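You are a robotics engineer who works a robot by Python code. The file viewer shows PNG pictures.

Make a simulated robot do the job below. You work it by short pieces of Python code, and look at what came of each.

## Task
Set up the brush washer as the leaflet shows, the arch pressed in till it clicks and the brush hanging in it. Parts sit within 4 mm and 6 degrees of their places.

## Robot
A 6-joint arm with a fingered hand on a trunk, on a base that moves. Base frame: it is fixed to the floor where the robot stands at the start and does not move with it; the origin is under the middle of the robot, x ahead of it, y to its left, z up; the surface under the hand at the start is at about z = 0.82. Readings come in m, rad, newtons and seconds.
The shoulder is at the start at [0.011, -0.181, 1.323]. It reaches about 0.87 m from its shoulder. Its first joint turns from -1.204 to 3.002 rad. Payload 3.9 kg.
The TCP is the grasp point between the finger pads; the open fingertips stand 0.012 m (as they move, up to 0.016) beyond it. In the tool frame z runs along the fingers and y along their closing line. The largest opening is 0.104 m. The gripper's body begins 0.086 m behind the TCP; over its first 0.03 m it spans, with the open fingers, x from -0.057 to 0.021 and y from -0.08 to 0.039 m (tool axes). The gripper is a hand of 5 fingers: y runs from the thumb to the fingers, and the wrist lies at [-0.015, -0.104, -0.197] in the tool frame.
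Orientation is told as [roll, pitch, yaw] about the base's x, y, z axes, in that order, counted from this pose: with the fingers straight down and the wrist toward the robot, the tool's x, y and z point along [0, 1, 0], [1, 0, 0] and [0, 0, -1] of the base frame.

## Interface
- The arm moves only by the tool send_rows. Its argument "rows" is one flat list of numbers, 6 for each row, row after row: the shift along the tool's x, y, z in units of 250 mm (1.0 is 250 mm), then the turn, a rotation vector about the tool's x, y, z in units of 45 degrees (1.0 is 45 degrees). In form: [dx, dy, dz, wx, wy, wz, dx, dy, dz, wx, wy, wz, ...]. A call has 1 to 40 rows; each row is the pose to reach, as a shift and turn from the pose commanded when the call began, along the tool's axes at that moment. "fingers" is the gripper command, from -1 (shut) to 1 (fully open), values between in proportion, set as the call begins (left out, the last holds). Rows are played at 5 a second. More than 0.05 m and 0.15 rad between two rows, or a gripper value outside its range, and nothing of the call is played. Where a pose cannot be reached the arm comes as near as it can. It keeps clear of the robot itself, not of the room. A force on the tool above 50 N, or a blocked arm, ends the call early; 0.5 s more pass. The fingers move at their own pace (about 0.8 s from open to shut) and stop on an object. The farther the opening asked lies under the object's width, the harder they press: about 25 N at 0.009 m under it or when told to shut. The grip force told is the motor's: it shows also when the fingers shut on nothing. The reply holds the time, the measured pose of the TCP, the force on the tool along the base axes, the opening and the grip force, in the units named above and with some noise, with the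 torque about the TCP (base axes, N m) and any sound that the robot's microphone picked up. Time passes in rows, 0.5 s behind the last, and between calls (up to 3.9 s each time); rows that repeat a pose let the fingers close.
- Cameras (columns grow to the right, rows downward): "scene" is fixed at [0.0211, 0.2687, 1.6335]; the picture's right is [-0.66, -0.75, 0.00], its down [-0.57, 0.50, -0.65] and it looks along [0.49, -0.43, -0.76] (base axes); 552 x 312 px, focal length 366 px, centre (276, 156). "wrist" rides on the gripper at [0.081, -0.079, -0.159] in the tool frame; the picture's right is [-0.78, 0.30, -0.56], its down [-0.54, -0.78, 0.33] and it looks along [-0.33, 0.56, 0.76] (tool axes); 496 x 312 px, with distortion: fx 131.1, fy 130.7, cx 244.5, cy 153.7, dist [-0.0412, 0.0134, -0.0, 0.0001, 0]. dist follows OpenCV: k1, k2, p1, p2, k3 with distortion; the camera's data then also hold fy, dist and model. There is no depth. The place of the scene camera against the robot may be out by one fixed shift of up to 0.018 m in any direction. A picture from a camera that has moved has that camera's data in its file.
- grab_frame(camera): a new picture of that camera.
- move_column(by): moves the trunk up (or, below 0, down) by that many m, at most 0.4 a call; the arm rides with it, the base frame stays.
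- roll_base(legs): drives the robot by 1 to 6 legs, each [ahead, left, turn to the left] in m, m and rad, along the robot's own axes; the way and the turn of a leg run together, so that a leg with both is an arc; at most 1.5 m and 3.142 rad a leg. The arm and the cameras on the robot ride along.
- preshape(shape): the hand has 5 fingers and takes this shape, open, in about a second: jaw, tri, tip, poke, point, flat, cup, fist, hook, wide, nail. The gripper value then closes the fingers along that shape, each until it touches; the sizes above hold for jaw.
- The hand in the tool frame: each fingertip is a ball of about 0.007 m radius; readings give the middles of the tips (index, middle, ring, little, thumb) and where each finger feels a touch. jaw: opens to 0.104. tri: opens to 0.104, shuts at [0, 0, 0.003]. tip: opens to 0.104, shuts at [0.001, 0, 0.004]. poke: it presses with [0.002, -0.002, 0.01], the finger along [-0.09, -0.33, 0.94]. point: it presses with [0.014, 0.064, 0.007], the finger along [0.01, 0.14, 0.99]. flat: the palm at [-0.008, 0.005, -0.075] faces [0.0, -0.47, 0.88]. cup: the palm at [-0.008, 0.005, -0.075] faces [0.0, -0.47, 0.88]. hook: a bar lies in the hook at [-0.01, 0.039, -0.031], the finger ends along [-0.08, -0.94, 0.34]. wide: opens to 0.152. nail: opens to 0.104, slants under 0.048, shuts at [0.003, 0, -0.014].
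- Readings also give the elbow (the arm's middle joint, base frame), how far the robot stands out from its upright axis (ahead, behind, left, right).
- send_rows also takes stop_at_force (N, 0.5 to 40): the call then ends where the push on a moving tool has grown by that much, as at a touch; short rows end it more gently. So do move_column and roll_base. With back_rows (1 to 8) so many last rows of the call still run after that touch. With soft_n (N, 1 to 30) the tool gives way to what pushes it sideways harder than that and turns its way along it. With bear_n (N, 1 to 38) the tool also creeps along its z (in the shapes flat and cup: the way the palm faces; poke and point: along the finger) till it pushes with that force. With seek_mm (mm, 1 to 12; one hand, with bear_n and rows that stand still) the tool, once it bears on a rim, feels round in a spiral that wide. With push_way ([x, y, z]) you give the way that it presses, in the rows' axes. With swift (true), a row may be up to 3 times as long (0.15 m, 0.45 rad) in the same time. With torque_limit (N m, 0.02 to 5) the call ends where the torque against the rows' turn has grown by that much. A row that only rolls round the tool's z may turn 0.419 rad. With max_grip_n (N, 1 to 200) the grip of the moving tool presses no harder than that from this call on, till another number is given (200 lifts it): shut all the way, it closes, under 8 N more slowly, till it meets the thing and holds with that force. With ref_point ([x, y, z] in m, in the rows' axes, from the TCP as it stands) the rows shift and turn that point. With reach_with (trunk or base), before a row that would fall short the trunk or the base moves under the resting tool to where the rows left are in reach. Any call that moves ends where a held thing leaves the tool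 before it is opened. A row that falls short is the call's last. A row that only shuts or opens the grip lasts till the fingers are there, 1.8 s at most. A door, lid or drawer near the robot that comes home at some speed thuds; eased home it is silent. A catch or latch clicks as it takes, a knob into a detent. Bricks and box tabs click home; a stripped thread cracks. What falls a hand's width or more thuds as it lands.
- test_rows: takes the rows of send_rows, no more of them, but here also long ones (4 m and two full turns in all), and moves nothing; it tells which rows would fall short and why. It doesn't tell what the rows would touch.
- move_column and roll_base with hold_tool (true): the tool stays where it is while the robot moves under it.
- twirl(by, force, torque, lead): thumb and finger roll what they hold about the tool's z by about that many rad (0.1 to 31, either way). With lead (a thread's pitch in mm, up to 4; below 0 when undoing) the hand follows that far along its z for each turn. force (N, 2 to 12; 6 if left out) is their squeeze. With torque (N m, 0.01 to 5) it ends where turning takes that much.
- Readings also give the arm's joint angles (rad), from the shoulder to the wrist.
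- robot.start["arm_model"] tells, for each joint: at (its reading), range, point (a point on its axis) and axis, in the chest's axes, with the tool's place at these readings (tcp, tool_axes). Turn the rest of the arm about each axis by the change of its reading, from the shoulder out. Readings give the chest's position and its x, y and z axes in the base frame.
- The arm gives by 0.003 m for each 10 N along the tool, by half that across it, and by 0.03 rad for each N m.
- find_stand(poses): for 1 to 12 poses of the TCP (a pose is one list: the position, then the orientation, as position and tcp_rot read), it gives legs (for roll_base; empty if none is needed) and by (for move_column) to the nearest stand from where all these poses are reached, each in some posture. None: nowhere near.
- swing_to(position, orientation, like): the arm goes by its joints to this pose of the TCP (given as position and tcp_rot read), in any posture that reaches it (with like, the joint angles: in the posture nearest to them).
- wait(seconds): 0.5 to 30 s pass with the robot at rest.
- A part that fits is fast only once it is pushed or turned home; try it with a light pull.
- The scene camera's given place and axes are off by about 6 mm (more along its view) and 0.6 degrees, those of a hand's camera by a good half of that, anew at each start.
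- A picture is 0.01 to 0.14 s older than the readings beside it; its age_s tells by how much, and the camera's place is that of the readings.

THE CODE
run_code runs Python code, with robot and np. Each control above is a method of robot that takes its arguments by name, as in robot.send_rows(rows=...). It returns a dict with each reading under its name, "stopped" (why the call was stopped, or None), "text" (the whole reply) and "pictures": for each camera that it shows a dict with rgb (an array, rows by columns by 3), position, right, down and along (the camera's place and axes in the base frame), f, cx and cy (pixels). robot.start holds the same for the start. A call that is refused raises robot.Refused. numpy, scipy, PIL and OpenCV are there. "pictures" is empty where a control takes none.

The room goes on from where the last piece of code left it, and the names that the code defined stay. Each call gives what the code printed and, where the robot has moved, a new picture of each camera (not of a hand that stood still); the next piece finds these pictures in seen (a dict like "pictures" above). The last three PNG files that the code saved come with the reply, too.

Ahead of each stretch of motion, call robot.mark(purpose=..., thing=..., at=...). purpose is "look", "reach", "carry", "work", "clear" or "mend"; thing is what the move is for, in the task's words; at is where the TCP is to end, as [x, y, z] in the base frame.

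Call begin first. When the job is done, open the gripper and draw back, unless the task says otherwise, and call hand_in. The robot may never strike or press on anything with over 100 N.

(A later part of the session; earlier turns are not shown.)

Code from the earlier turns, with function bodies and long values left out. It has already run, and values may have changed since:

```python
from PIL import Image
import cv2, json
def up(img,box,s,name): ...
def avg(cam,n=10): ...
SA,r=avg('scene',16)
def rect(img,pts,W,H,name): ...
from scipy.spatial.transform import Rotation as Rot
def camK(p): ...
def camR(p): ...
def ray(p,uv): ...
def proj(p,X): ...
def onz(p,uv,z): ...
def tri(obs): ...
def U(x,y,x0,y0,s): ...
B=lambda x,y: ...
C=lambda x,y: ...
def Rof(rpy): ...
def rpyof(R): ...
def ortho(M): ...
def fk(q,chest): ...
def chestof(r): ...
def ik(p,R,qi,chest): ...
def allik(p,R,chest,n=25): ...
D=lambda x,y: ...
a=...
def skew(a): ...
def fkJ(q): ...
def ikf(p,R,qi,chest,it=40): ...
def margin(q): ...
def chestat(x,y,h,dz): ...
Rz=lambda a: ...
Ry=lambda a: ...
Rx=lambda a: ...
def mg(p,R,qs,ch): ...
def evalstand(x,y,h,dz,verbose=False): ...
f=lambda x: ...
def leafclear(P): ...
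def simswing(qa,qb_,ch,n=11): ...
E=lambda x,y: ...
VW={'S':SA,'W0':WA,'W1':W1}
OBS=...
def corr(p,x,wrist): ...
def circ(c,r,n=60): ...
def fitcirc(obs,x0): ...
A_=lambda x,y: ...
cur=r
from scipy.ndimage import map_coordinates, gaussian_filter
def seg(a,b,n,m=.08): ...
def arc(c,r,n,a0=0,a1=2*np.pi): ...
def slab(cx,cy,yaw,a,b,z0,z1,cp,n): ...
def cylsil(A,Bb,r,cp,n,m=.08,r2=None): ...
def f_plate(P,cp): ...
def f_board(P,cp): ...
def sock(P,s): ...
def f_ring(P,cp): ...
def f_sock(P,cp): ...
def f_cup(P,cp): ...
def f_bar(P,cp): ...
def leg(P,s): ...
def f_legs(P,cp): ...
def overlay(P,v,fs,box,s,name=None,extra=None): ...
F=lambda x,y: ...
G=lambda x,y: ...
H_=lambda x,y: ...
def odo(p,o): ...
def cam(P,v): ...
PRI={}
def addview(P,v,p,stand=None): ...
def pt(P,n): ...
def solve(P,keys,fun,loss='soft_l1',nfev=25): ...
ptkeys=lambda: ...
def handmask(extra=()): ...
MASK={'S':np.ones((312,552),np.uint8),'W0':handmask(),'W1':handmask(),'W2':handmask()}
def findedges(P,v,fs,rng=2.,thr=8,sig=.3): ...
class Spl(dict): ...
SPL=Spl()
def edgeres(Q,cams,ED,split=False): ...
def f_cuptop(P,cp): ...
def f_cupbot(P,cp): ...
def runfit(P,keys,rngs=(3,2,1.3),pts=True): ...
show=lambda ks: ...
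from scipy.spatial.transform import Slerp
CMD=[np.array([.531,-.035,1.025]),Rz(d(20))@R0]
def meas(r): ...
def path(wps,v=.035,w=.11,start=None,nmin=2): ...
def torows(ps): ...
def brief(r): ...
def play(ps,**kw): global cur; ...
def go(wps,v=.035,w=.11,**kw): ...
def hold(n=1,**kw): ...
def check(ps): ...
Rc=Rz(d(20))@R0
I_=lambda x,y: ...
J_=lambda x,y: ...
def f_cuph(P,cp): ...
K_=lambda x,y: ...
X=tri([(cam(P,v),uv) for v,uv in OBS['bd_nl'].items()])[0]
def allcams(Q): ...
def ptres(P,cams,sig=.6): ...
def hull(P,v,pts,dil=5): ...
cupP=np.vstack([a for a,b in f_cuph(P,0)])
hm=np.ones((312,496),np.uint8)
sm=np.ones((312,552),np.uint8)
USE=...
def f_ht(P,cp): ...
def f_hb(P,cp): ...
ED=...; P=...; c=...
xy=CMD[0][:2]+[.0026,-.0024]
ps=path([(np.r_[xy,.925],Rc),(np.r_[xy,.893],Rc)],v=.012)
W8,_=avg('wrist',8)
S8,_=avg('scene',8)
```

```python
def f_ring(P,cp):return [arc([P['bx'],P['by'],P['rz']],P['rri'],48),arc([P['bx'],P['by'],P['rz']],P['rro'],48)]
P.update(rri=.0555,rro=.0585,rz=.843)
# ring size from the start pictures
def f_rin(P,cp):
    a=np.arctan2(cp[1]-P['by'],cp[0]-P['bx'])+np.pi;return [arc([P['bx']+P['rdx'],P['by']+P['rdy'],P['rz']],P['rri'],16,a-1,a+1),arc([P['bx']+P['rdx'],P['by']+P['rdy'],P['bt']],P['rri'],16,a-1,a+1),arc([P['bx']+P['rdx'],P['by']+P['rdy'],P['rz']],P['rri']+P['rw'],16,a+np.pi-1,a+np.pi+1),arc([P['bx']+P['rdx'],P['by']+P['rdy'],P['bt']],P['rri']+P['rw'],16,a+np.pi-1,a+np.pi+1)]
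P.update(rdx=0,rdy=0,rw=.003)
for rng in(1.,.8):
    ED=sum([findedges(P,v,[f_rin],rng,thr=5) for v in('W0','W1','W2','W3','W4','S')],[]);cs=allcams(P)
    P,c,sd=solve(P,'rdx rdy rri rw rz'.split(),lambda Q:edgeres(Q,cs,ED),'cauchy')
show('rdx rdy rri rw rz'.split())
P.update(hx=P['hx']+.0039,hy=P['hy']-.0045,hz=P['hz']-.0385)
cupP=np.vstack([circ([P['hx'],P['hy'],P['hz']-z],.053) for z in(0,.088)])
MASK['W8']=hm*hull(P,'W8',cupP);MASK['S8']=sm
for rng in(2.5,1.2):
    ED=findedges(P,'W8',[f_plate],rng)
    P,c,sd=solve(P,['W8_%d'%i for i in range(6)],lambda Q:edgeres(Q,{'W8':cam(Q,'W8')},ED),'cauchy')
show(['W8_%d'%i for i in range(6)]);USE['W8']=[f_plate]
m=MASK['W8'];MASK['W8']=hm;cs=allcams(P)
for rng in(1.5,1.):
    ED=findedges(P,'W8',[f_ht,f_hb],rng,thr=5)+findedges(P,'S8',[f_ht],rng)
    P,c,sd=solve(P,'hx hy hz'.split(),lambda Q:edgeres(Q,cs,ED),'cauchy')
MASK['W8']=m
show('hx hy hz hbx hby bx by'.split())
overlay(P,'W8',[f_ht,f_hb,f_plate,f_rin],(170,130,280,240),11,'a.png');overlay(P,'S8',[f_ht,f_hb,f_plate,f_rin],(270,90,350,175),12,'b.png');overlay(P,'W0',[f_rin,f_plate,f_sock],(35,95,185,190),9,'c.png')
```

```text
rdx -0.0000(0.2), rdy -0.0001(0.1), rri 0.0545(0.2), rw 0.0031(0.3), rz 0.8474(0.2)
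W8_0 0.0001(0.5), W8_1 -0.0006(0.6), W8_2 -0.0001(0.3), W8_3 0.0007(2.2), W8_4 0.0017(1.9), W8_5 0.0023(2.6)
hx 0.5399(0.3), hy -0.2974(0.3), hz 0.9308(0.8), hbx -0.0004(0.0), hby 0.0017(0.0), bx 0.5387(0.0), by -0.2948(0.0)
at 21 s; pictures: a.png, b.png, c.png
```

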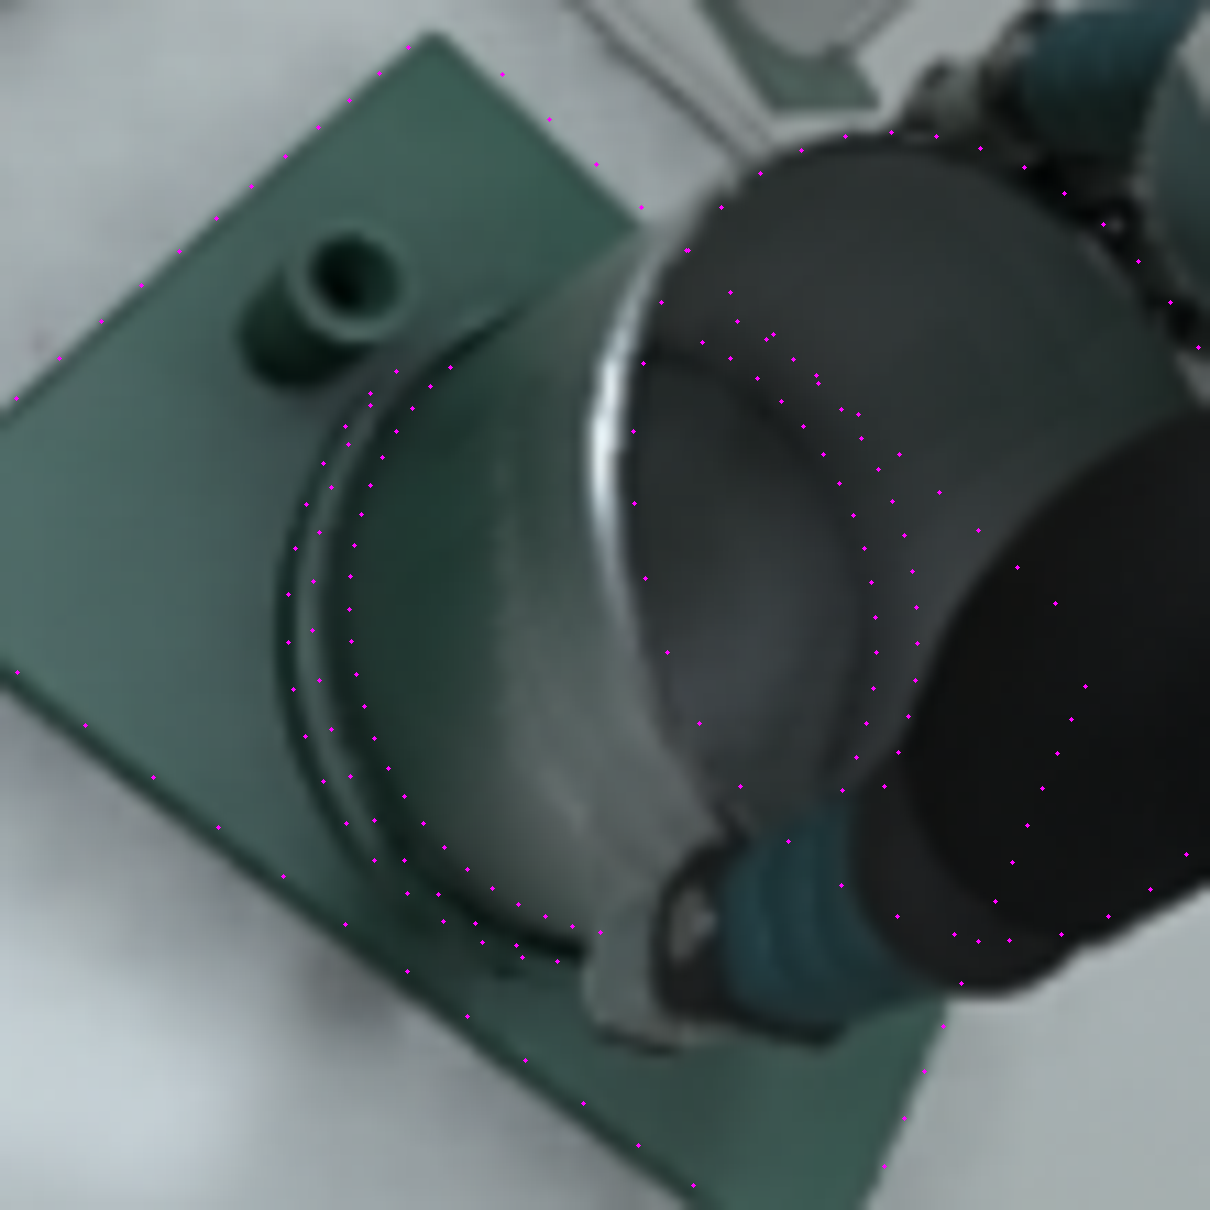

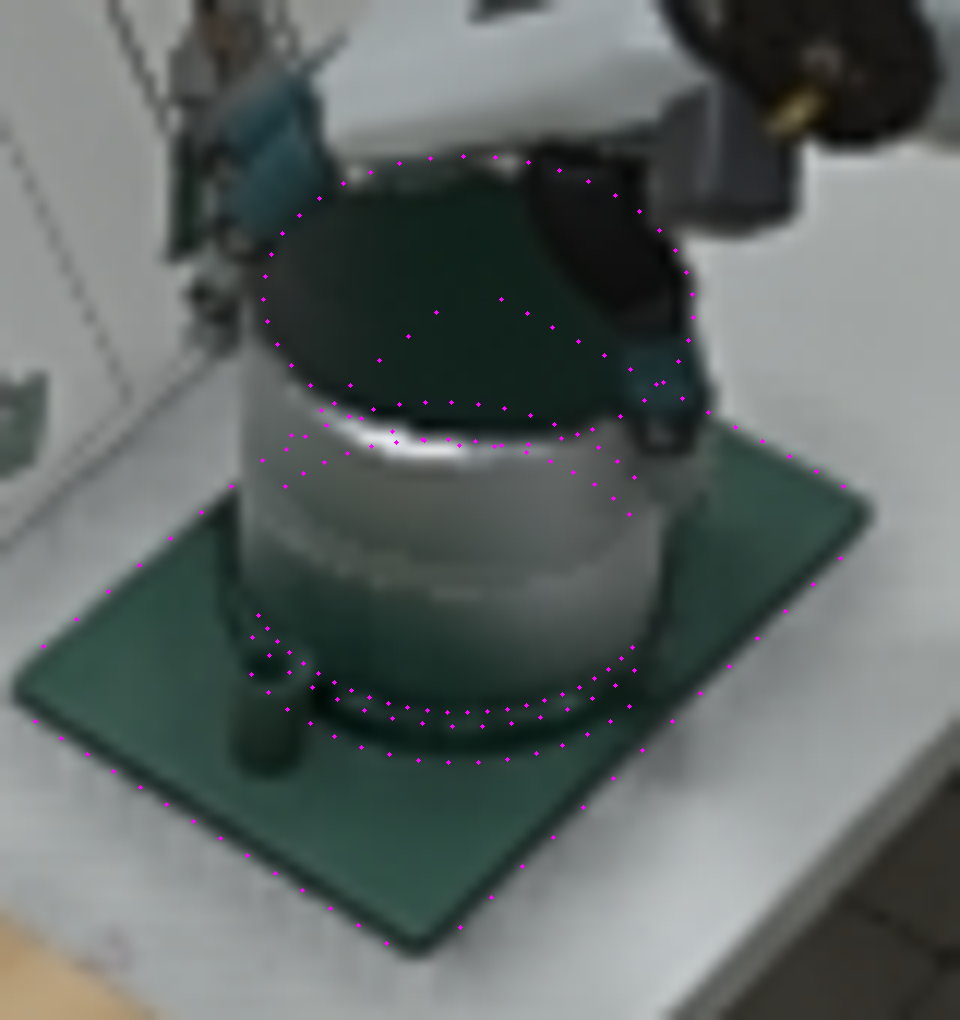

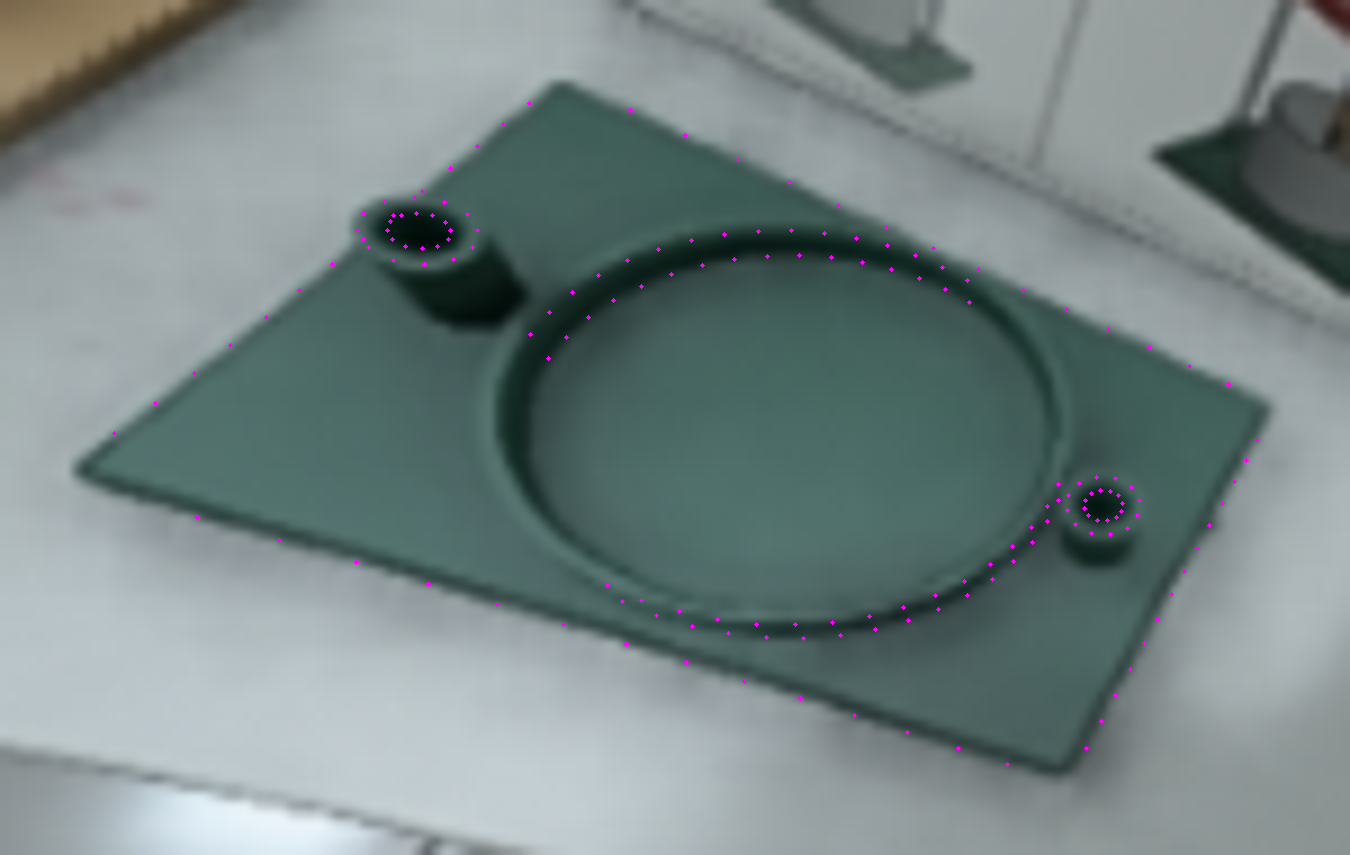

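```python
def play(ps,**kw):
    global cur
    r=robot.send_rows(rows=torows(ps),**kw);cur=r
    if 'bear_n' in kw or 'soft_n' in kw:CMD[:]=meas(r)
    elif r['stopped']:
        pm=meas(r)[0];a=[tuple(CMD)]+list(ps);best=None
        for x,y in zip(a,a[1:]):
            dd=y[0]-x[0];s=np.clip((pm-x[0])@dd/max(dd@dd,1e-12),0,1);q=x[0]+s*dd
            if best is None or np.linalg.norm(q-pm)<best[0]:best=(np.linalg.norm(q-pm),q,Slerp([0,1],Rot.from_matrix([x[1],y[1]]))(s).as_matrix())
        CMD[:]=best[1:]
    else:CMD[:]=ps[-1]
    brief(r);return r
CMD[:]=[np.r_[xy,.9057],Rc]
r=go([(np.r_[xy+[-.0005,.0005],.892],Rc)],v=.004,stop_at_force=5)
```

```text
{'stopped': "stopped in row 3: the force on the tool changed by as much as was asked; the commanded pose now lies on the row's line, as far along as the tool got", 't': 21.8, 'position': [0.5316, -0.2891, 0.9056], 'tcp_rot': [-0.003, -0.006, 0.35], 'wrist_force': [0.1, 0.8, 0.0], 'ft_torque': [-0.03, -0.11, -0.01], 'grip_width': 0.0998, 'grasp_force': 18.3, 'joint angles': [-0.175, 1.105, 0.0, 1.59, 1.124, -0.75, -0.049]}
fingertips: [[0.0061, 0.0605, 0.0017], [-0.011, 0.058, 0.0049], [-0.0276, 0.055, 0.0009], [-0.0432, 0.0535, -0.0181], [0.0001, -0.0569, 0.0017]]
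touch: [[0.005, 0.0518, -0.018], [-0.0111, 0.0549, 0.0043], [-0.0261, 0.0506, 0.0011], -, [-0.0002, -0.048, -0.0206]]
joints allow a turn about the tool's z of: [2.967, -1.222]
stopped in row 3: the force on the tool changed by as much as was asked; the commanded pose now lies on the row's line, as far along as the tool got
at 22 s; pictures: scene, wrist
```

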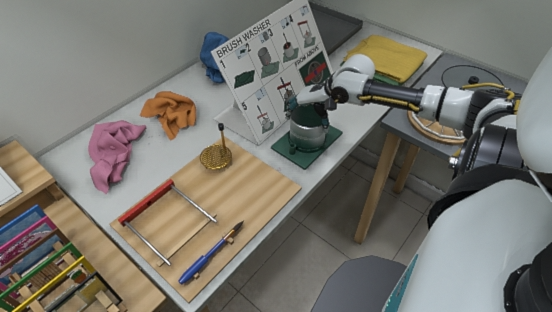

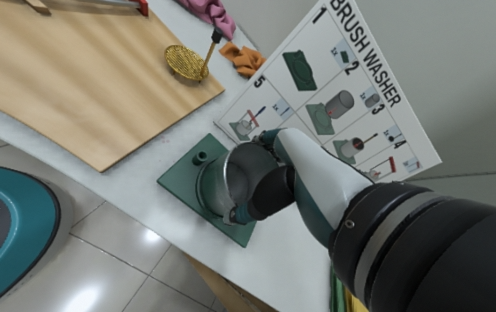

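```python
import matplotlib;matplotlib.use('Agg');import matplotlib.pyplot as plt
fig,axs=plt.subplots(2,3,figsize=(15,9))
for ax,(v,aoff) in zip(axs.ravel(),[('W0',0),('W1',0),('W2',0),('W3',0),('W4',0),('W5',0)]):
    c=cam(P,v);cp=c['position'];a0=np.arctan2(cp[1]-P['by'],cp[0]-P['bx'])+(np.pi if v=='W0' else 0)
    zs=np.arange(.815,.865,.0005);pr=[]
    for a in a0+(np.linspace(-.3,.3,9) if v=='W0' else np.linspace(.45,.8,9)):
        rr=P['rri']+(0 if v=='W0' else P['rw'])
        uv=proj(c,np.stack([P['bx']+rr*np.cos(a)+0*zs,P['by']+rr*np.sin(a)+0*zs,zs],1))
        pr.append(map_coordinates(VW[v]['rgb'][...,1].astype(float),[uv[:,1],uv[:,0]],order=3))
    ax.plot(zs,np.mean(pr,0));ax.set_title('%s px/10mm %.2f'%(v,np.linalg.norm(uv[20]-uv[40])));ax.grid()
plt.savefig('a.png',dpi=80)
W9,_=avg('wrist',12);S9,_=avg('scene',12)
a=np.hstack([cv2.resize(x['rgb'][100:175,265:350],None,fx=9,fy=9,interpolation=cv2.INTER_CUBIC) for x in(SA,S9)])
Image.fromarray((255*(a/255.)**.6).astype(np.uint8)).save('b.png')
a=cv2.resize(W9['rgb'][130:240,170:280],None,fx=11,fy=11,interpolation=cv2.INTER_CUBIC);Image.fromarray((255*(a/255.)**.6).astype(np.uint8)).save('c.png')
```

```text
Traceback (most recent call last):
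  File "code28", line 2, in <module>
    import matplotlib;matplotlib.use('Agg');import matplotlib.pyplot as plt
    ^^^^^^^^^^^^^^^^^
ModuleNotFoundError: No module named 'matplotlib'
at 22 s; pictures: none, as the robot has not moved
```

```python
zs=np.arange(.824,.856,.001);print('   ',np.round((zs-.8)*1000).astype(int))
for v in('W0','W1','W2','W3','W4','W5'):
    c=cam(P,v);cp=c['position'];a0=np.arctan2(cp[1]-P['by'],cp[0]-P['bx'])+(np.pi if v=='W0' else 0);pr=[]
    for a in a0+(np.linspace(-.3,.3,9) if v=='W0' else np.linspace(.45,.8,9)):
        rr=P['rri']+(0 if v=='W0' else P['rw'])
        uv=proj(c,np.stack([P['bx']+rr*np.cos(a)+0*zs,P['by']+rr*np.sin(a)+0*zs,zs],1))
        pr.append(map_coordinates(VW[v]['rgb'][...,1].astype(float),[uv[:,1],uv[:,0]],order=3))
    print(v,np.round(np.mean(pr,0)).astype(int),'px/10mm %.2f'%np.linalg.norm(uv[10]-uv[20]))
W9,_=avg('wrist',12);S9,_=avg('scene',12)
a=np.hstack([cv2.resize(x['rgb'][100:175,265:350],None,fx=9,fy=9,interpolation=cv2.INTER_CUBIC) for x in(SA,S9)])
Image.fromarray((255*(a/255.)**.6).astype(np.uint8)).save('b.png')
a=cv2.resize(W9['rgb'][130:240,170:280],None,fx=11,fy=11,interpolation=cv2.INTER_CUBIC);Image.fromarray((255*(a/255.)**.6).astype(np.uint8)).save('c.png')
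```

```text
[24 25 26 27 28 29 30 31 32 33 34 35 36 37 38 39 40 41 42 43 44 45 46 47 48 49 50 51 52 53 54 55 56]
W0 [77 76 76 75 74 72 69 65 60 54 47 40 35 31 28 27 28 30 33 36 40 45 51 58 65 73 80 86 91 94 95 95 94] px/10mm 2.38
W1 [72 71 70 69 68 67 67 66 66 66 66 66 66 67 68 69 70 71 72 73 75 76 78 79 80 82 83 84 85 86 86 87 87] px/10mm 1.05
W2 [76 76 76 76 76 76 77 76 74 72 67 61 54 47 40 34 29 27 26 28 32 38 45 52 59 66 71 75 78 79 79 79 79] px/10mm 2.65
W3 [72 72 72 72 72 72 71 72 72 72 68 61 50 38 29 25 24 25 26 27 28 32 40 53 66 77 84 86 85 84 84 84 84] px/10mm 5.29
W4 [80 79 79 79 79 79 79 79 77 74 69 62 55 48 41 37 34 33 33 36 40 47 56 66 75 83 88 90 90 90 89 89 89] px/10mm 3.26
W5 [87 87 86 86 86 85 85 85 85 83 79 71 60 50 41 36 34 35 35 36 38 42 51 63 76 86 93 95 95 94 94 94 94] px/10mm 4.31
at 22 s; pictures: b.png, c.png
```

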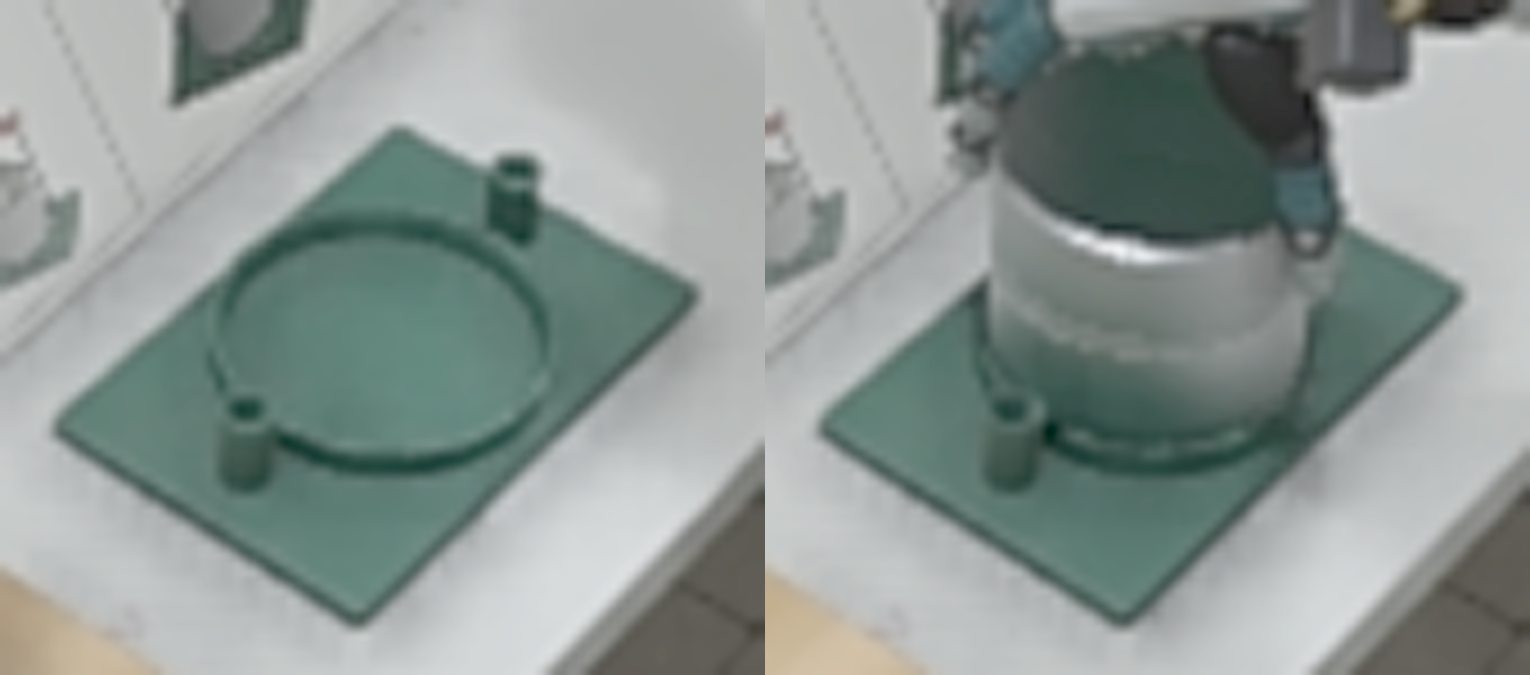

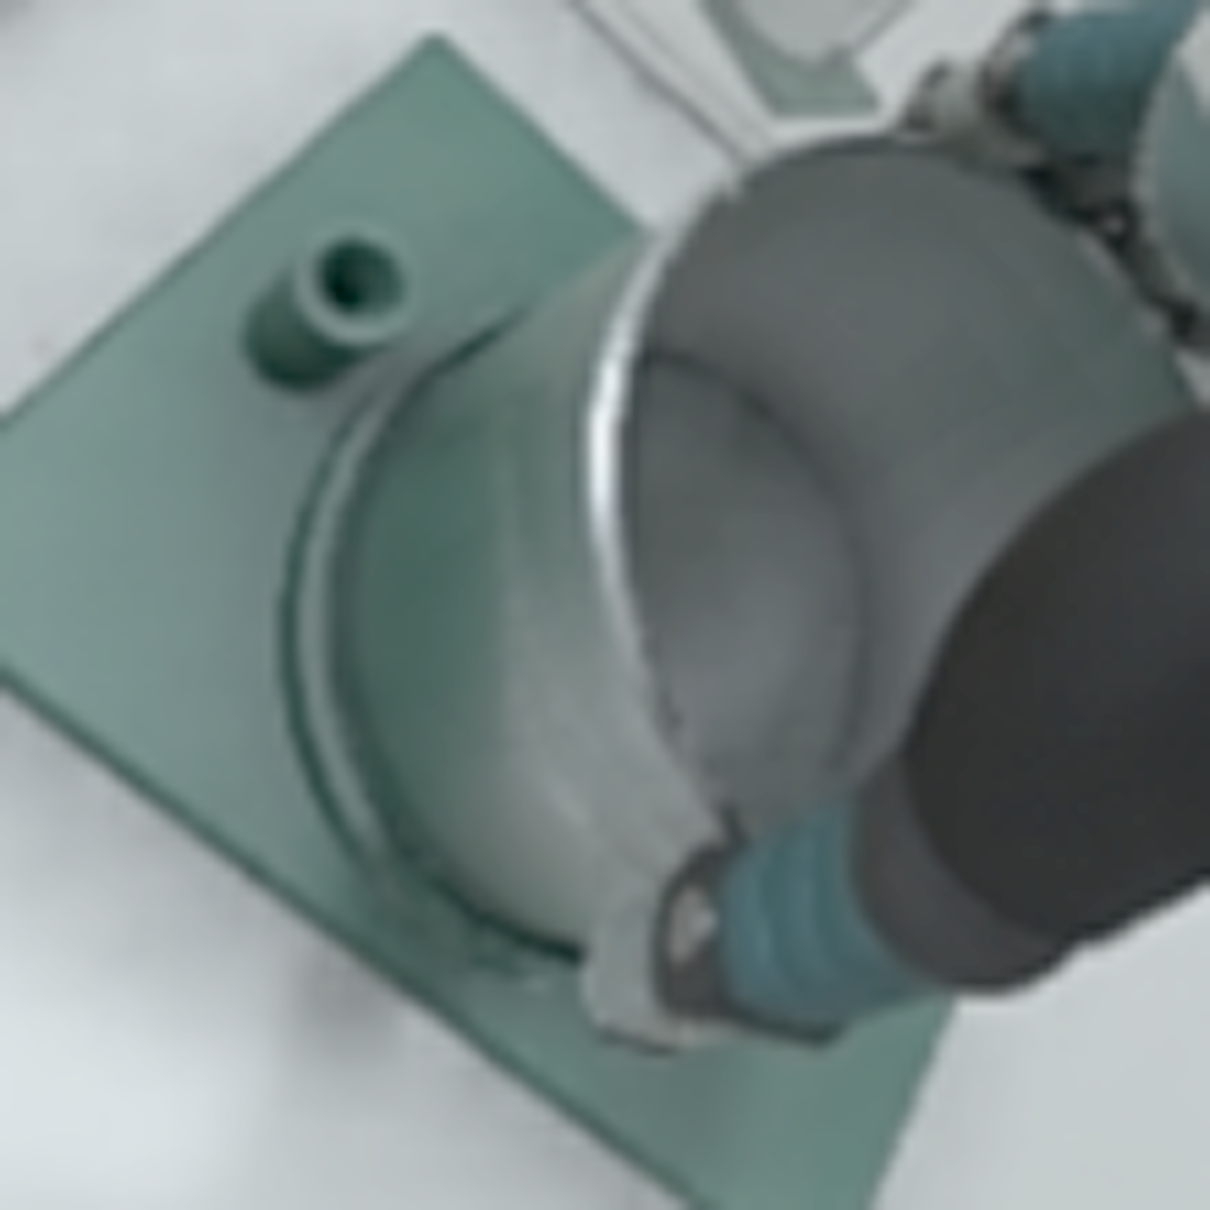

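```python
nr=pt(P,'bd_nr');nl=pt(P,'bd_nl');fr=pt(P,'bd_fr');cen=(nl+fr)/2
P.update(dx=cen[0],dy=cen[1],dyaw=np.arctan2(*(fr-nr)[1::-1]),da=np.linalg.norm((fr-nr)[:2])/2,db=np.linalg.norm((nl-nr)[:2])/2,dt=.831,cx=.5315,cy=-.0395,cz=.921)
def f_cup0(P,cp):
    a=np.arctan2(cp[1]-P['cy'],cp[0]-P['cx'])
    return [arc([P['cx'],P['cy'],P['cz']],P['cri'],40),arc([P['cx'],P['cy'],P['dt']],P['cr'],16,a-1,a+1)]
P['cri']=.049
for v in('S','W0','W1','W2','W3','W4','W5','W7','W8'):USE[v]=[f_plate,f_board]
for v in('S','W1','W2'):USE[v].append(f_cup0)
for v in('W3','W4','W5'):MASK[v]=MASK[v]*hull(P,v,np.vstack([circ([.462,-.033,z],.056) for z in(.83,.925)]))
PRI['cr']=(.0515,.0007)
for v in ['W8','W7']:MASK[v]=MASK[v].copy()
for rng in(2.,1.3,1.):
    ED=sum([findedges(P,v,USE[v],rng) for v in USE],[])
    P,c,sd=solve(P,[k for k in PRI if k not in('hbx','hby','hh')]+ptkeys()+'bx by bt tz byaw ba bb dx dy dyaw da db dt cx cy cz cri'.split(),lambda Q:(lambda cs:np.r_[edgeres(Q,cs,ED),ptres(Q,cs)])(allcams(Q)),'cauchy',8);print(c)
show('bx by bt tz byaw ba bb dx dy dyaw da db dt cx cy cz cr cri'.split());show([k for k in PRI if k[0] in 'swo'])
print([(e[0],e[1].__name__,e[2],len(x),round(float(np.median(x))*.3,2),round(float(np.std(x))*.3,2)) for e,x in zip(ED,edgeres(P,allcams(P),ED,True)) if abs(np.median(x))>.6])
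for v in VW:
    if v+'_0' in P:print(v,np.round([P[v+'_%d'%i]*1000 for i in range(6)],1))
```

```text
452.62961517617686
264.44729221006264
211.51683437866936
bx 0.5386(3.0), by -0.2951(3.1), bt 0.8298(3.2), tz 0.8248(3.1), byaw 0.1455(2.8), ba 0.0656(0.2), bb 0.0962(0.4), dx 0.5382(3.0), dy 0.0618(3.1), dyaw 0.1565(2.7), da 0.1490(0.4), db 0.2003(0.5), dt 0.8320(3.1), cx 0.5303(3.0), cy -0.0373(3.0), cz 0.9194(3.1), cr 0.0526(0.2), cri 0.0490(0.2)
s0 -0.0041(4.1), w0 0.0004(3.0), s1 0.0058(4.1), w1 -0.0003(2.9), s2 0.0002(3.5), w2 0.0002(2.9), s3 0.0050(2.7), w3 0.0034(2.3), s4 -0.0091(3.0), w4 -0.0036(2.4), s5 -0.0025(2.2), w5 -0.0029(2.5), o0x 0.0042(2.5), o0y -0.0010(2.7), o0h -0.0001(3.8)
[('S', 'f_board', 1, 30, 0.33, 0.64), ('S', 'f_cup0', 1, 16, 0.2, 0.12), ('W1', 'f_board', 0, 1, 0.44, 0.0), ('W3', 'f_plate', 2, 2, -0.6, 0.06), ('W5', 'f_board', 2, 3, -0.32, 0.19), ('W8', 'f_plate', 3, 3, 0.62, 0.02)]
W0 [-0.1  0.1  0.2 -3.8  2.1 -1.7]
W1 [ 0.   0.2  0.2 -8.2  6.8 -4.3]
W2 [ 0.7  0.2 -1.9 -1.3 -7.8 -1.3]
W3 [-0.1 -0.1 -0.1  0.5 -1.6  1.1]
W4 [ 0.2 -0.2 -3.   3.  -3.9  0.7]
W5 [-0.1 -0.8 -2.6  1.2 -7.8 -0.2]
W6 [-0.  0. -0.  0.  0. -0.]
W7 [-0.1 -0.2  0.   1.2 -0.2  0.1]
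W8 [ 0.   0.5 -0.   0.1  0.8  5.2]
at 22 s; pictures: none, as the robot has not moved
```

```python
def showED(P,v,ED,box,s):
    im=overlay(P,v,USE[v],box,s)
    for e in ED:
        if e[0]==v:
            for uv in e[4]:cv2.circle(im,(int(round((uv[0]+.5-box[0])*s)),int(round((uv[1]+.5-box[1])*s))),2,(0,255,255),-1)
    return im
Image.fromarray(showED(P,'W5',ED,(0,30,350,312),4)).save('a.png');Image.fromarray(showED(P,'W2',ED,(0,70,310,312),5)).save('b.png');Image.fromarray(showED(P,'S',ED,(100,100,350,312),5)).save('c.png')
```

```text
at 22 s; pictures: a.png, b.png, c.png
```

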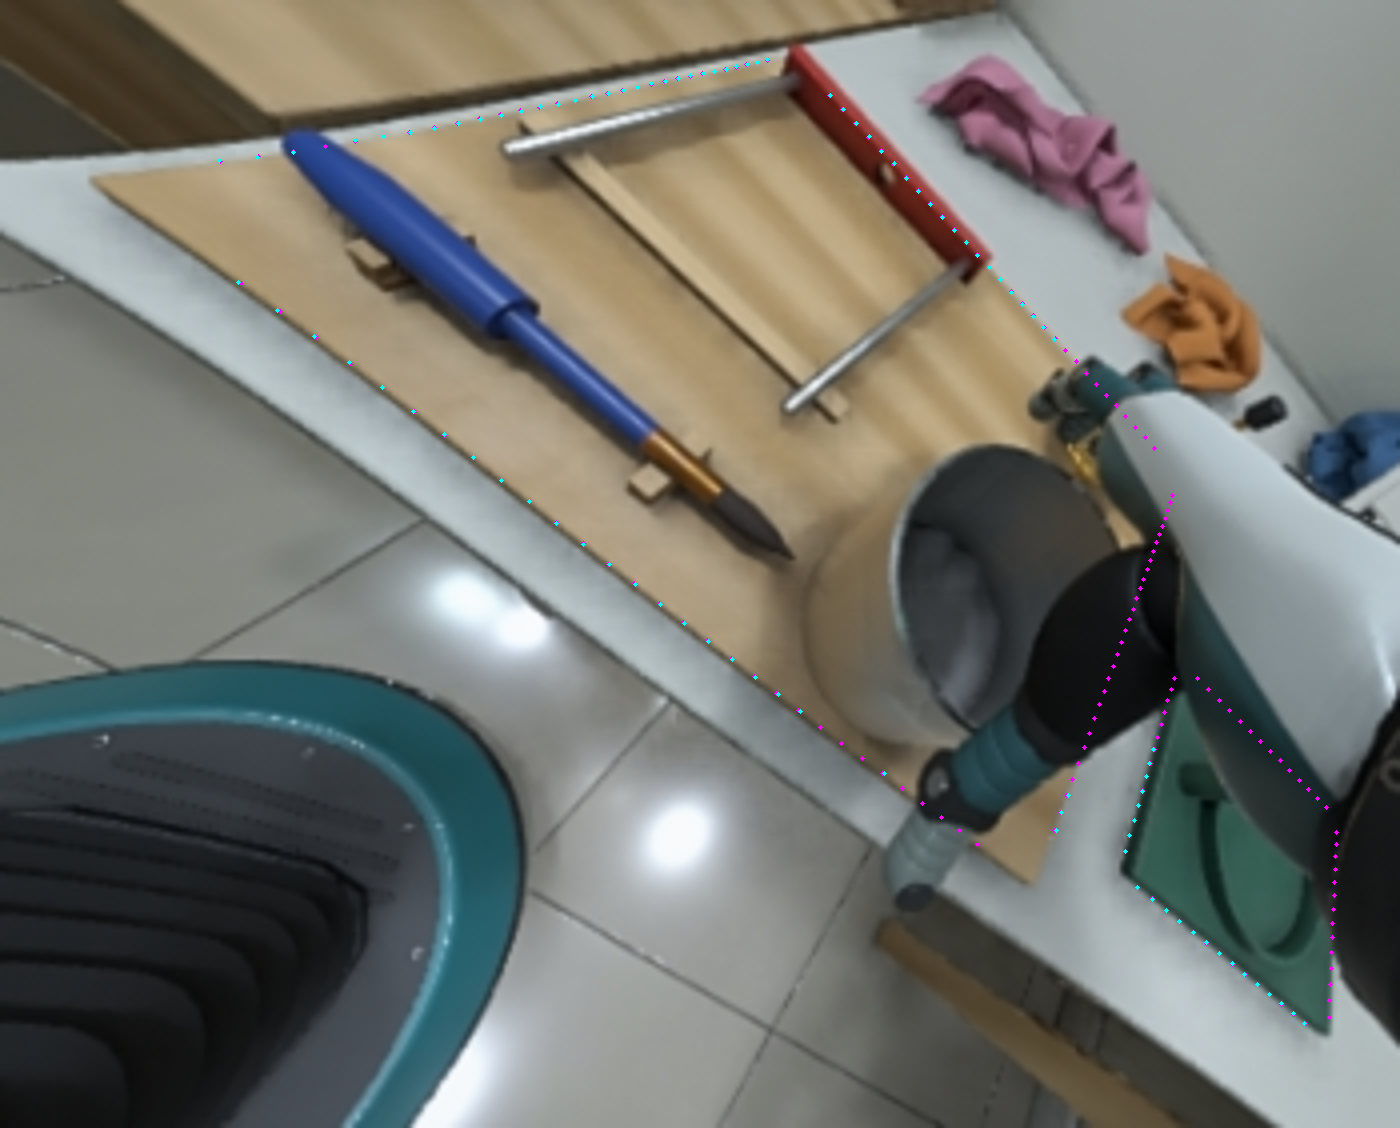

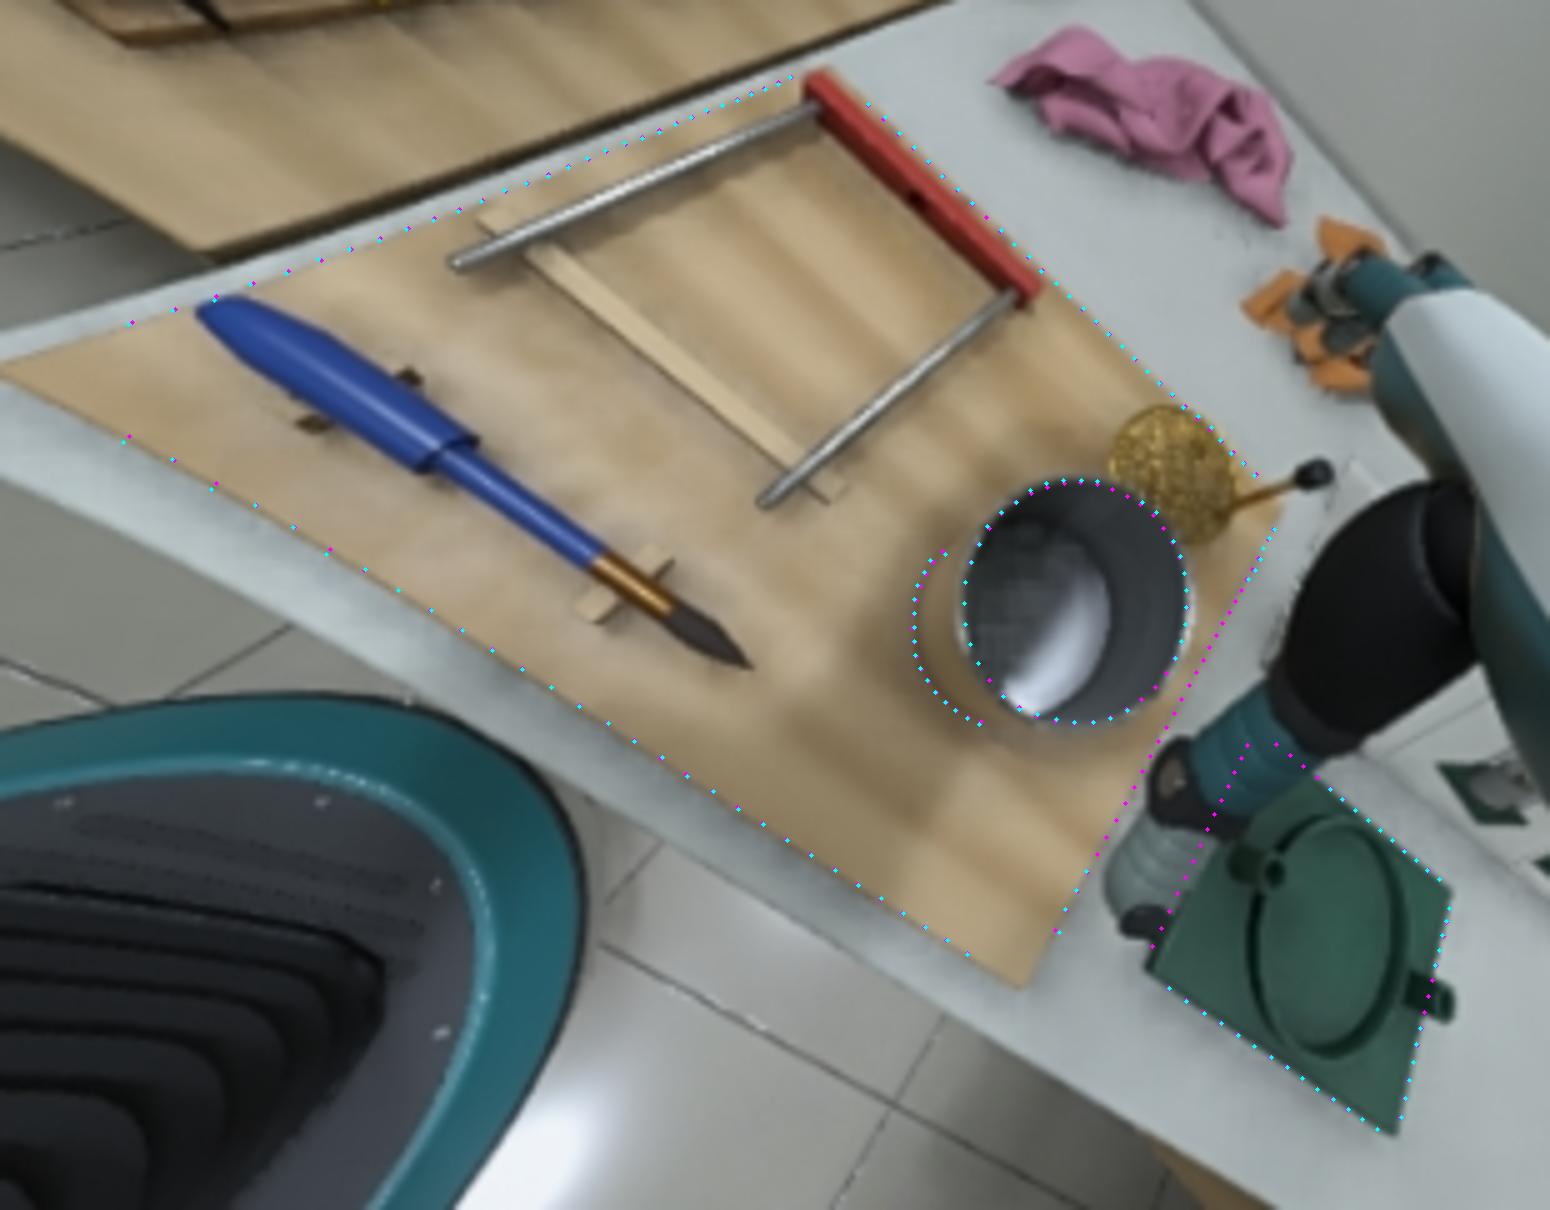

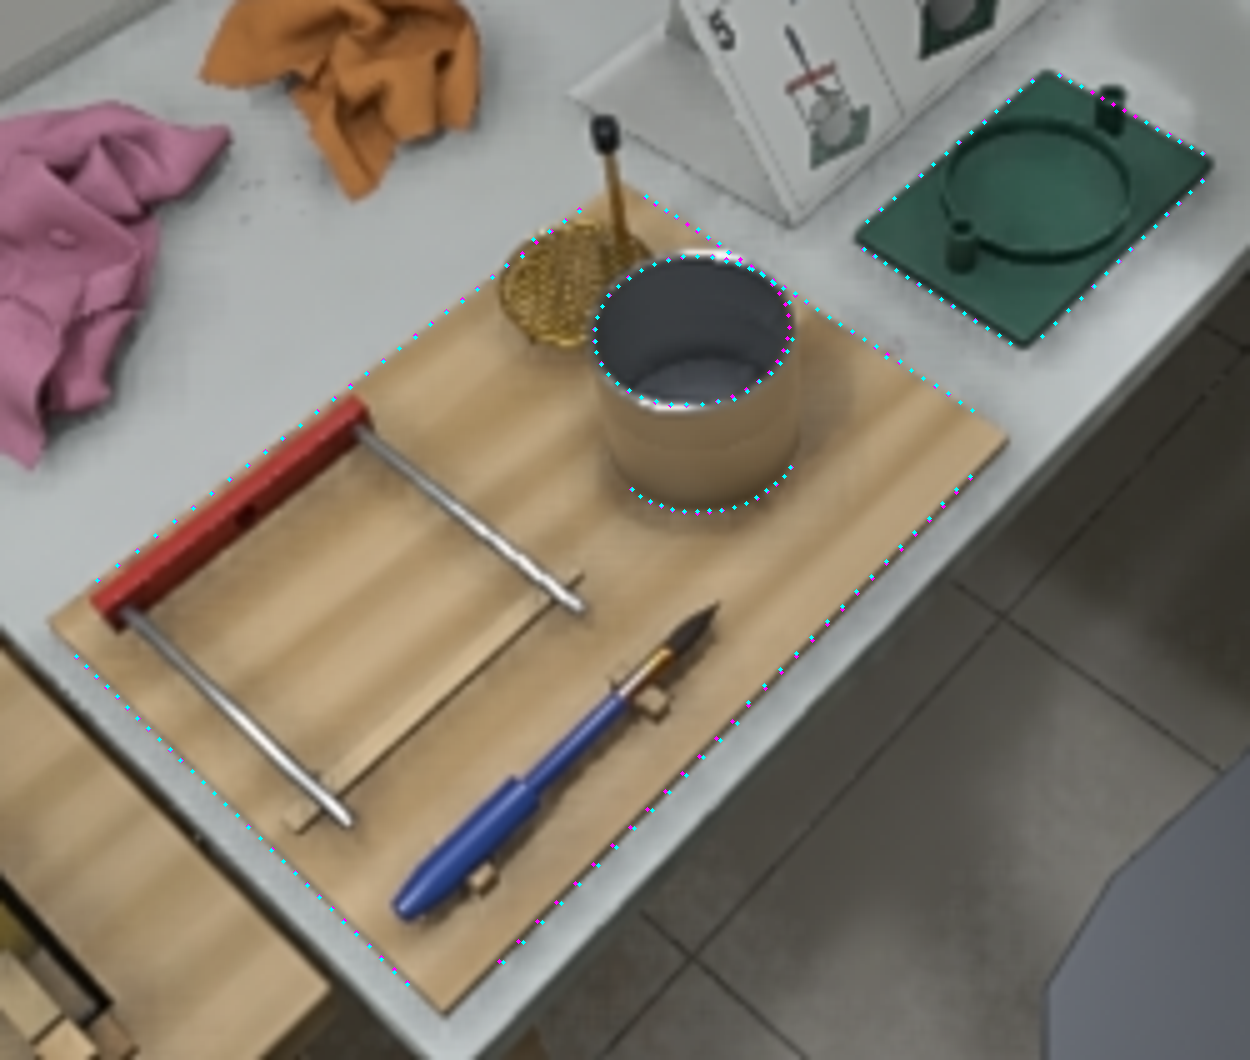

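```python
POL={}
def findedges(P,v,fs,rng=2.,thr=8,sig=.3,mask=None):
    c=cam(P,v);Hh,Ww=VW[v]['rgb'].shape[:2];out=[];mk=MASK[v] if mask is None else mask
    ts=np.arange(-rng-.5,rng+.501,.125)
    for f in fs:
        for j,(p,t) in enumerate(f(P,c['position'])):
            cc=(p-c['position'])@camR(c);ok=(cc[:,2]>.02)&(np.hypot(cc[:,0],cc[:,1])<2.6*cc[:,2])
            uv=proj(c,p);tt=proj(c,p+t*1e-4)-uv;tt/=np.linalg.norm(tt,axis=1)[:,None];nn=np.stack([-tt[:,1],tt[:,0]],1)
            pol=POL.get(f.__name__)
            if pol:
                sg=np.sign(((uv-proj(c,p+.2*(pol[1](P,j,p)-p)))*nn).sum(1));nn=nn*sg[:,None]
            ii=[];ee=[];N=[]
            for i in range(len(p)):
                x,y=uv[i]
                if not ok[i] or not(3<x<Ww-4 and 3<y<Hh-4) or not mk[int(y+.5),int(x+.5)]:continue
                xy=uv[i][None,None]+ts[None,:,None]*nn[i]+np.array([-.7,0,.7])[:,None,None]*tt[i]
                pr=np.stack([map_coordinates(SPL[v][k],[xy[...,1],xy[...,0]],order=3,prefilter=False).mean(0) for k in range(3)],1)
                g=np.linalg.norm(pr[8:]-pr[:-8],axis=1) if not pol else (pr[8:]-pr[:-8])@np.array(pol[0],float);tg=ts[4:-4]
                pk=[k for k in range(1,len(g)-1) if g[k]>=g[k-1] and g[k]>g[k+1] and g[k]>thr]
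                if not pk:continue
                k=max(pk,key=lambda k:g[k]*np.exp(-.5*(tg[k]/rng)**2))
                dl=.5*(g[k-1]-g[k+1])/(g[k-1]-2*g[k]+g[k+1])
                ii.append(i);ee.append(uv[i]+(tg[k]+dl*.125)*nn[i]);N.append(nn[i])
            if ii:out.append((v,f,j,np.array(ii),np.array(ee),np.array(N),sig))
    return out
POL['f_board']=([0,0,1],lambda P,j,p:np.array([P['dx'],P['dy'],P['dt']]))
POL['f_plate']=([1,0,0],lambda P,j,p:np.array([P['bx'],P['by'],P['bt']]))
def boxpts(c,yaw,h):return np.array(c)+np.array([[a,b,e] for a in(-1,1) for b in(-1,1) for e in(-1,1)])*h@Rz(yaw).T
for v in USE:
    for pts in(boxpts([.64,.174,.845],.155,[.008,.083,.015]),np.vstack([circ([.652,-.045,z],.048) for z in(.83,.85)]),boxpts([.42,.122,.848],.155,[.012,.105,.012])):
        cc=(pts-cam(P,v)['position'])@camR(cam(P,v))
        if (np.hypot(cc[:,0],cc[:,1])<2.7*cc[:,2]).all():MASK[v]=MASK[v]*hull(P,v,pts,3)
for v in('S','W1','W2'):USE[v]=[f_plate,f_board]
_cam0=cam
def cam(P,v):
    q=_cam0(P,v)
    if v[0]=='W' and 'if' in P:
        q['f']=q['f']*(1+P['if']);q['fy']=q['fy']*(1+P['ify']);q['cx']+=P['icx']*131;q['cy']+=P['icy']*131;q['dist']=q['dist']+[P['ik1'],P['ik2'],0,0,0]
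    return q
IK_=['if','ify','icx','icy','ik1','ik2']
for k in IK_:P[k]=0.
GK='bx by bt tz byaw ba bb dx dy dyaw da db dt'.split()
def fullfit(P,extra=(),rngs=(1.5,1.)):
    for rng in rngs:
        ED=sum([findedges(P,v,USE[v],rng) for v in USE],[])
        P,c,sd=solve(P,[k for k in PRI if k not in('hbx','hby','hh','cr')]+ptkeys()+GK+list(extra),lambda Q:(lambda cs:np.r_[edgeres(Q,cs,ED),ptres(Q,cs)])(allcams(Q)),'cauchy',10)
    print('cost',c,'n',sum(len(e[3]) for e in ED))
    print(', '.join('%s %.4f(%.1f)'%(k,P[k],sd.get(k,0)*1000) for k in GK+list(extra)+[k for k in PRI if k[0] in 'swo']))
    print([(e[0],e[1].__name__,e[2],len(x),round(float(np.median(x))*.3,2),round(float(np.std(x))*.3,2)) for e,x in zip(ED,edgeres(P,allcams(P),ED,True)) if abs(np.median(x))>.6])
    for v in VW:
        if v+'_0' in P:print(v,np.round([P[v+'_%d'%i]*1000 for i in range(6)],1))
    return P,sd,ED
P,sd,ED=fullfit(P)
Pi,_,_=fullfit(P,IK_,(1.,))
```

```text
cost 103.70336474837231 n 846
bx 0.5360(3.2), by -0.2955(3.3), bt 0.8328(3.2), tz 0.8249(3.1), byaw 0.1422(2.9), ba 0.0648(0.2), bb 0.0950(0.3), dx 0.5389(3.1), dy 0.0580(3.3), dyaw 0.1483(2.7), da 0.1510(0.5), db 0.2015(0.6), dt 0.8276(3.2), s0 -0.0101(4.1), w0 -0.0001(2.9), s1 0.0034(4.2), w1 -0.0009(3.3), s2 0.0029(3.8), w2 0.0003(3.0), s3 0.0032(3.0), w3 -0.0031(2.2), s4 -0.0016(2.7), w4 -0.0032(2.3), s5 -0.0011(2.4), w5 -0.0021(2.4), o0x 0.0033(2.2), o0y -0.0013(2.5), o0h 0.0006(3.3)
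[('S', 'f_plate', 1, 14, 0.21, 0.05), ('W2', 'f_board', 2, 7, -0.28, 0.4), ('W3', 'f_plate', 2, 3, -0.32, 0.13), ('W5', 'f_board', 2, 4, -0.31, 0.28)]
W0 [-0.1  0.1  0.2 -2.6 -0.8 -0.9]
W1 [ 2.2  3.5  0.1 -3.3  3.3  1. ]
W2 [-0.   1.8 -0.  -0.2 -1.8 -0.1]
W3 [ 0.2  0.2 -0.  -0.3 -2.3 -1.4]
W4 [-0.  -0.6 -0.5 -0.   0.5  1.2]
W5 [-0.2 -0.2  0.  -0.3 -3.2  0.5]
W6 [ 0.  0.  0.  0.  0. -0.]
W7 [-0.1  0.2 -0.1  0.7 -0.1 -0.8]
W8 [ 0.2 -0.3  1.7  1.6  2.9 -0.1]
cost 101.28333786216407 n 849
bx 0.5365(3.3), by -0.2971(3.5), bt 0.8331(3.2), tz 0.8252(3.2), byaw 0.1424(3.0), ba 0.0647(0.3), bb 0.0951(0.4), dx 0.5391(3.3), dy 0.0562(3.5), dyaw 0.1487(3.0), da 0.1508(0.7), db 0.2014(0.8), dt 0.8282(3.2), if 0.0015(6.0), ify 0.0016(4.3), icx -0.0009(4.6), icy -0.0036(4.7), ik1 0.0005(1.3), ik2 -0.0002(0.6), s0 -0.0089(4.3), w0 0.0001(2.9), s1 0.0026(4.4), w1 -0.0003(3.0), s2 0.0042(4.7), w2 -0.0002(2.9), s3 0.0036(3.2), w3 -0.0007(2.5), s4 -0.0018(3.7), w4 -0.0006(2.7), s5 -0.0014(2.7), w5 -0.0028(3.1), o0x 0.0037(2.3), o0y -0.0008(2.5), o0h 0.0003(3.1)
[('S', 'f_plate', 1, 14, 0.19, 0.05), ('W2', 'f_board', 2, 7, -0.3, 0.32), ('W3', 'f_plate', 2, 3, -0.45, 0.12)]
W0 [-0.1  0.1  0.2 -1.7 -0.3 -0.6]
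W1 [ 2.7  2.3  0.1 -5.8  1.9  0.4]
W2 [-0.1  1.9 -0.2 -0.2 -2.1  0. ]
W3 [ 0.2  0.3 -0.  -0.3 -1.8 -1.6]
W4 [-0.  -0.5 -0.4  0.2  0.6  1.6]
W5 [-0.1 -0.3  0.2 -0.5 -2.8  0.6]
W6 [ 0. -0. -0.  0. -0.  0.]
W7 [-0.   0.2 -0.1  0.9  0.8 -0.9]
W8 [ 0.1 -0.2  1.8  2.1  4.6 -0.2]
at 22 s; pictures: none, as the robot has not moved
```

```python
print(pt(P,'knob'))
P.update(vx=.648,vy=-.043,vz=.842,vr=.044,kx=pt(P,'knob')[0],ky=pt(P,'knob')[1],kz0=.929,kz1=.947,kr=.007,rr=.0025)
def f_sv(P,cp):return [arc([P['vx'],P['vy'],P['vz']],P['vr'],36)]
def f_knob(P,cp):
    A=np.array([P['kx'],P['ky'],P['kz0']]);Bb=np.array([P['kx'],P['ky'],P['kz1']]);a=np.arctan2(cp[1]-P['ky'],cp[0]-P['kx'])
    return cylsil(A,Bb,P['kr'],cp,4,.2)+[arc(Bb,P['kr'],4,a+np.pi-.8,a+np.pi+.8),arc(A,P['kr'],2,a+.6,a+1.2),arc(A,P['kr'],2,a-1.2,a-.6)]
def f_rod(P,cp):return cylsil(np.array([P['kx'],P['ky'],.87]),np.array([P['kx'],P['ky'],.92]),P['rr'],cp,8)
POL['f_sv']=([0,0,1],lambda P,j,p:np.array([P['vx'],P['vy'],P['vz']]))
POL['f_knob']=([1,0,0],lambda P,j,p:np.array([P['kx'],P['ky'],(P['kz0']+P['kz1'])/2]))
POL['f_rod']=([0,0,1],lambda P,j,p:np.array([P['kx'],P['ky'],0])+p*[0,0,1])
cs=allcams(P);ones=lambda v:np.ones(VW[v]['rgb'].shape[:2],np.uint8)
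for rng in(2.5,1.5,1.):
    ED=sum([findedges(P,v,[f_sv,f_knob,f_rod],rng,mask=ones(v)) for v in('S7','W7','W8')],[])+findedges(P,'W1',[f_sv,f_knob],rng,mask=ones('W1'))+findedges(P,'W2',[f_knob,f_rod],rng,mask=ones('W2'))+findedges(P,'W5',[f_knob],rng,mask=ones('W5'))
    P,c,sd=solve(P,'vx vy vz vr kx ky kz0 kz1 kr rr'.split(),lambda Q:edgeres(Q,cs,ED),'cauchy')
show('vx vy vz vr kx ky kz0 kz1 kr rr'.split());print(np.degrees(np.arctan2(P['ky']-P['vy'],P['kx']-P['vx'])),np.hypot(P['ky']-P['vy'],P['kx']-P['vx']))
fs=[f_sv,f_knob,f_rod]
Image.fromarray(np.hstack([overlay(P,'S7',fs,(190,115,245,180),10),overlay(P,'W7',fs,(160,40,225,105),10)])).save('a.png')
Image.fromarray(np.hstack([overlay(P,'W8',fs,(160,20,230,90),10),overlay(P,'W2',fs,(210,135,280,205),10)])).save('b.png')
```

```text
[ 0.6554 -0.0785  0.937 ]
vx 0.6489(0.3), vy -0.0437(0.3), vz 0.8463(0.4), vr 0.0467(0.2), kx 0.6550(0.2), ky -0.0786(0.1), kz0 0.9295(0.3), kz1 0.9455(0.2), kr 0.0074(0.1), rr 0.0033(0.1)
-80.2136043385748 0.03541412667922681
at 22 s; pictures: a.png, b.png
```

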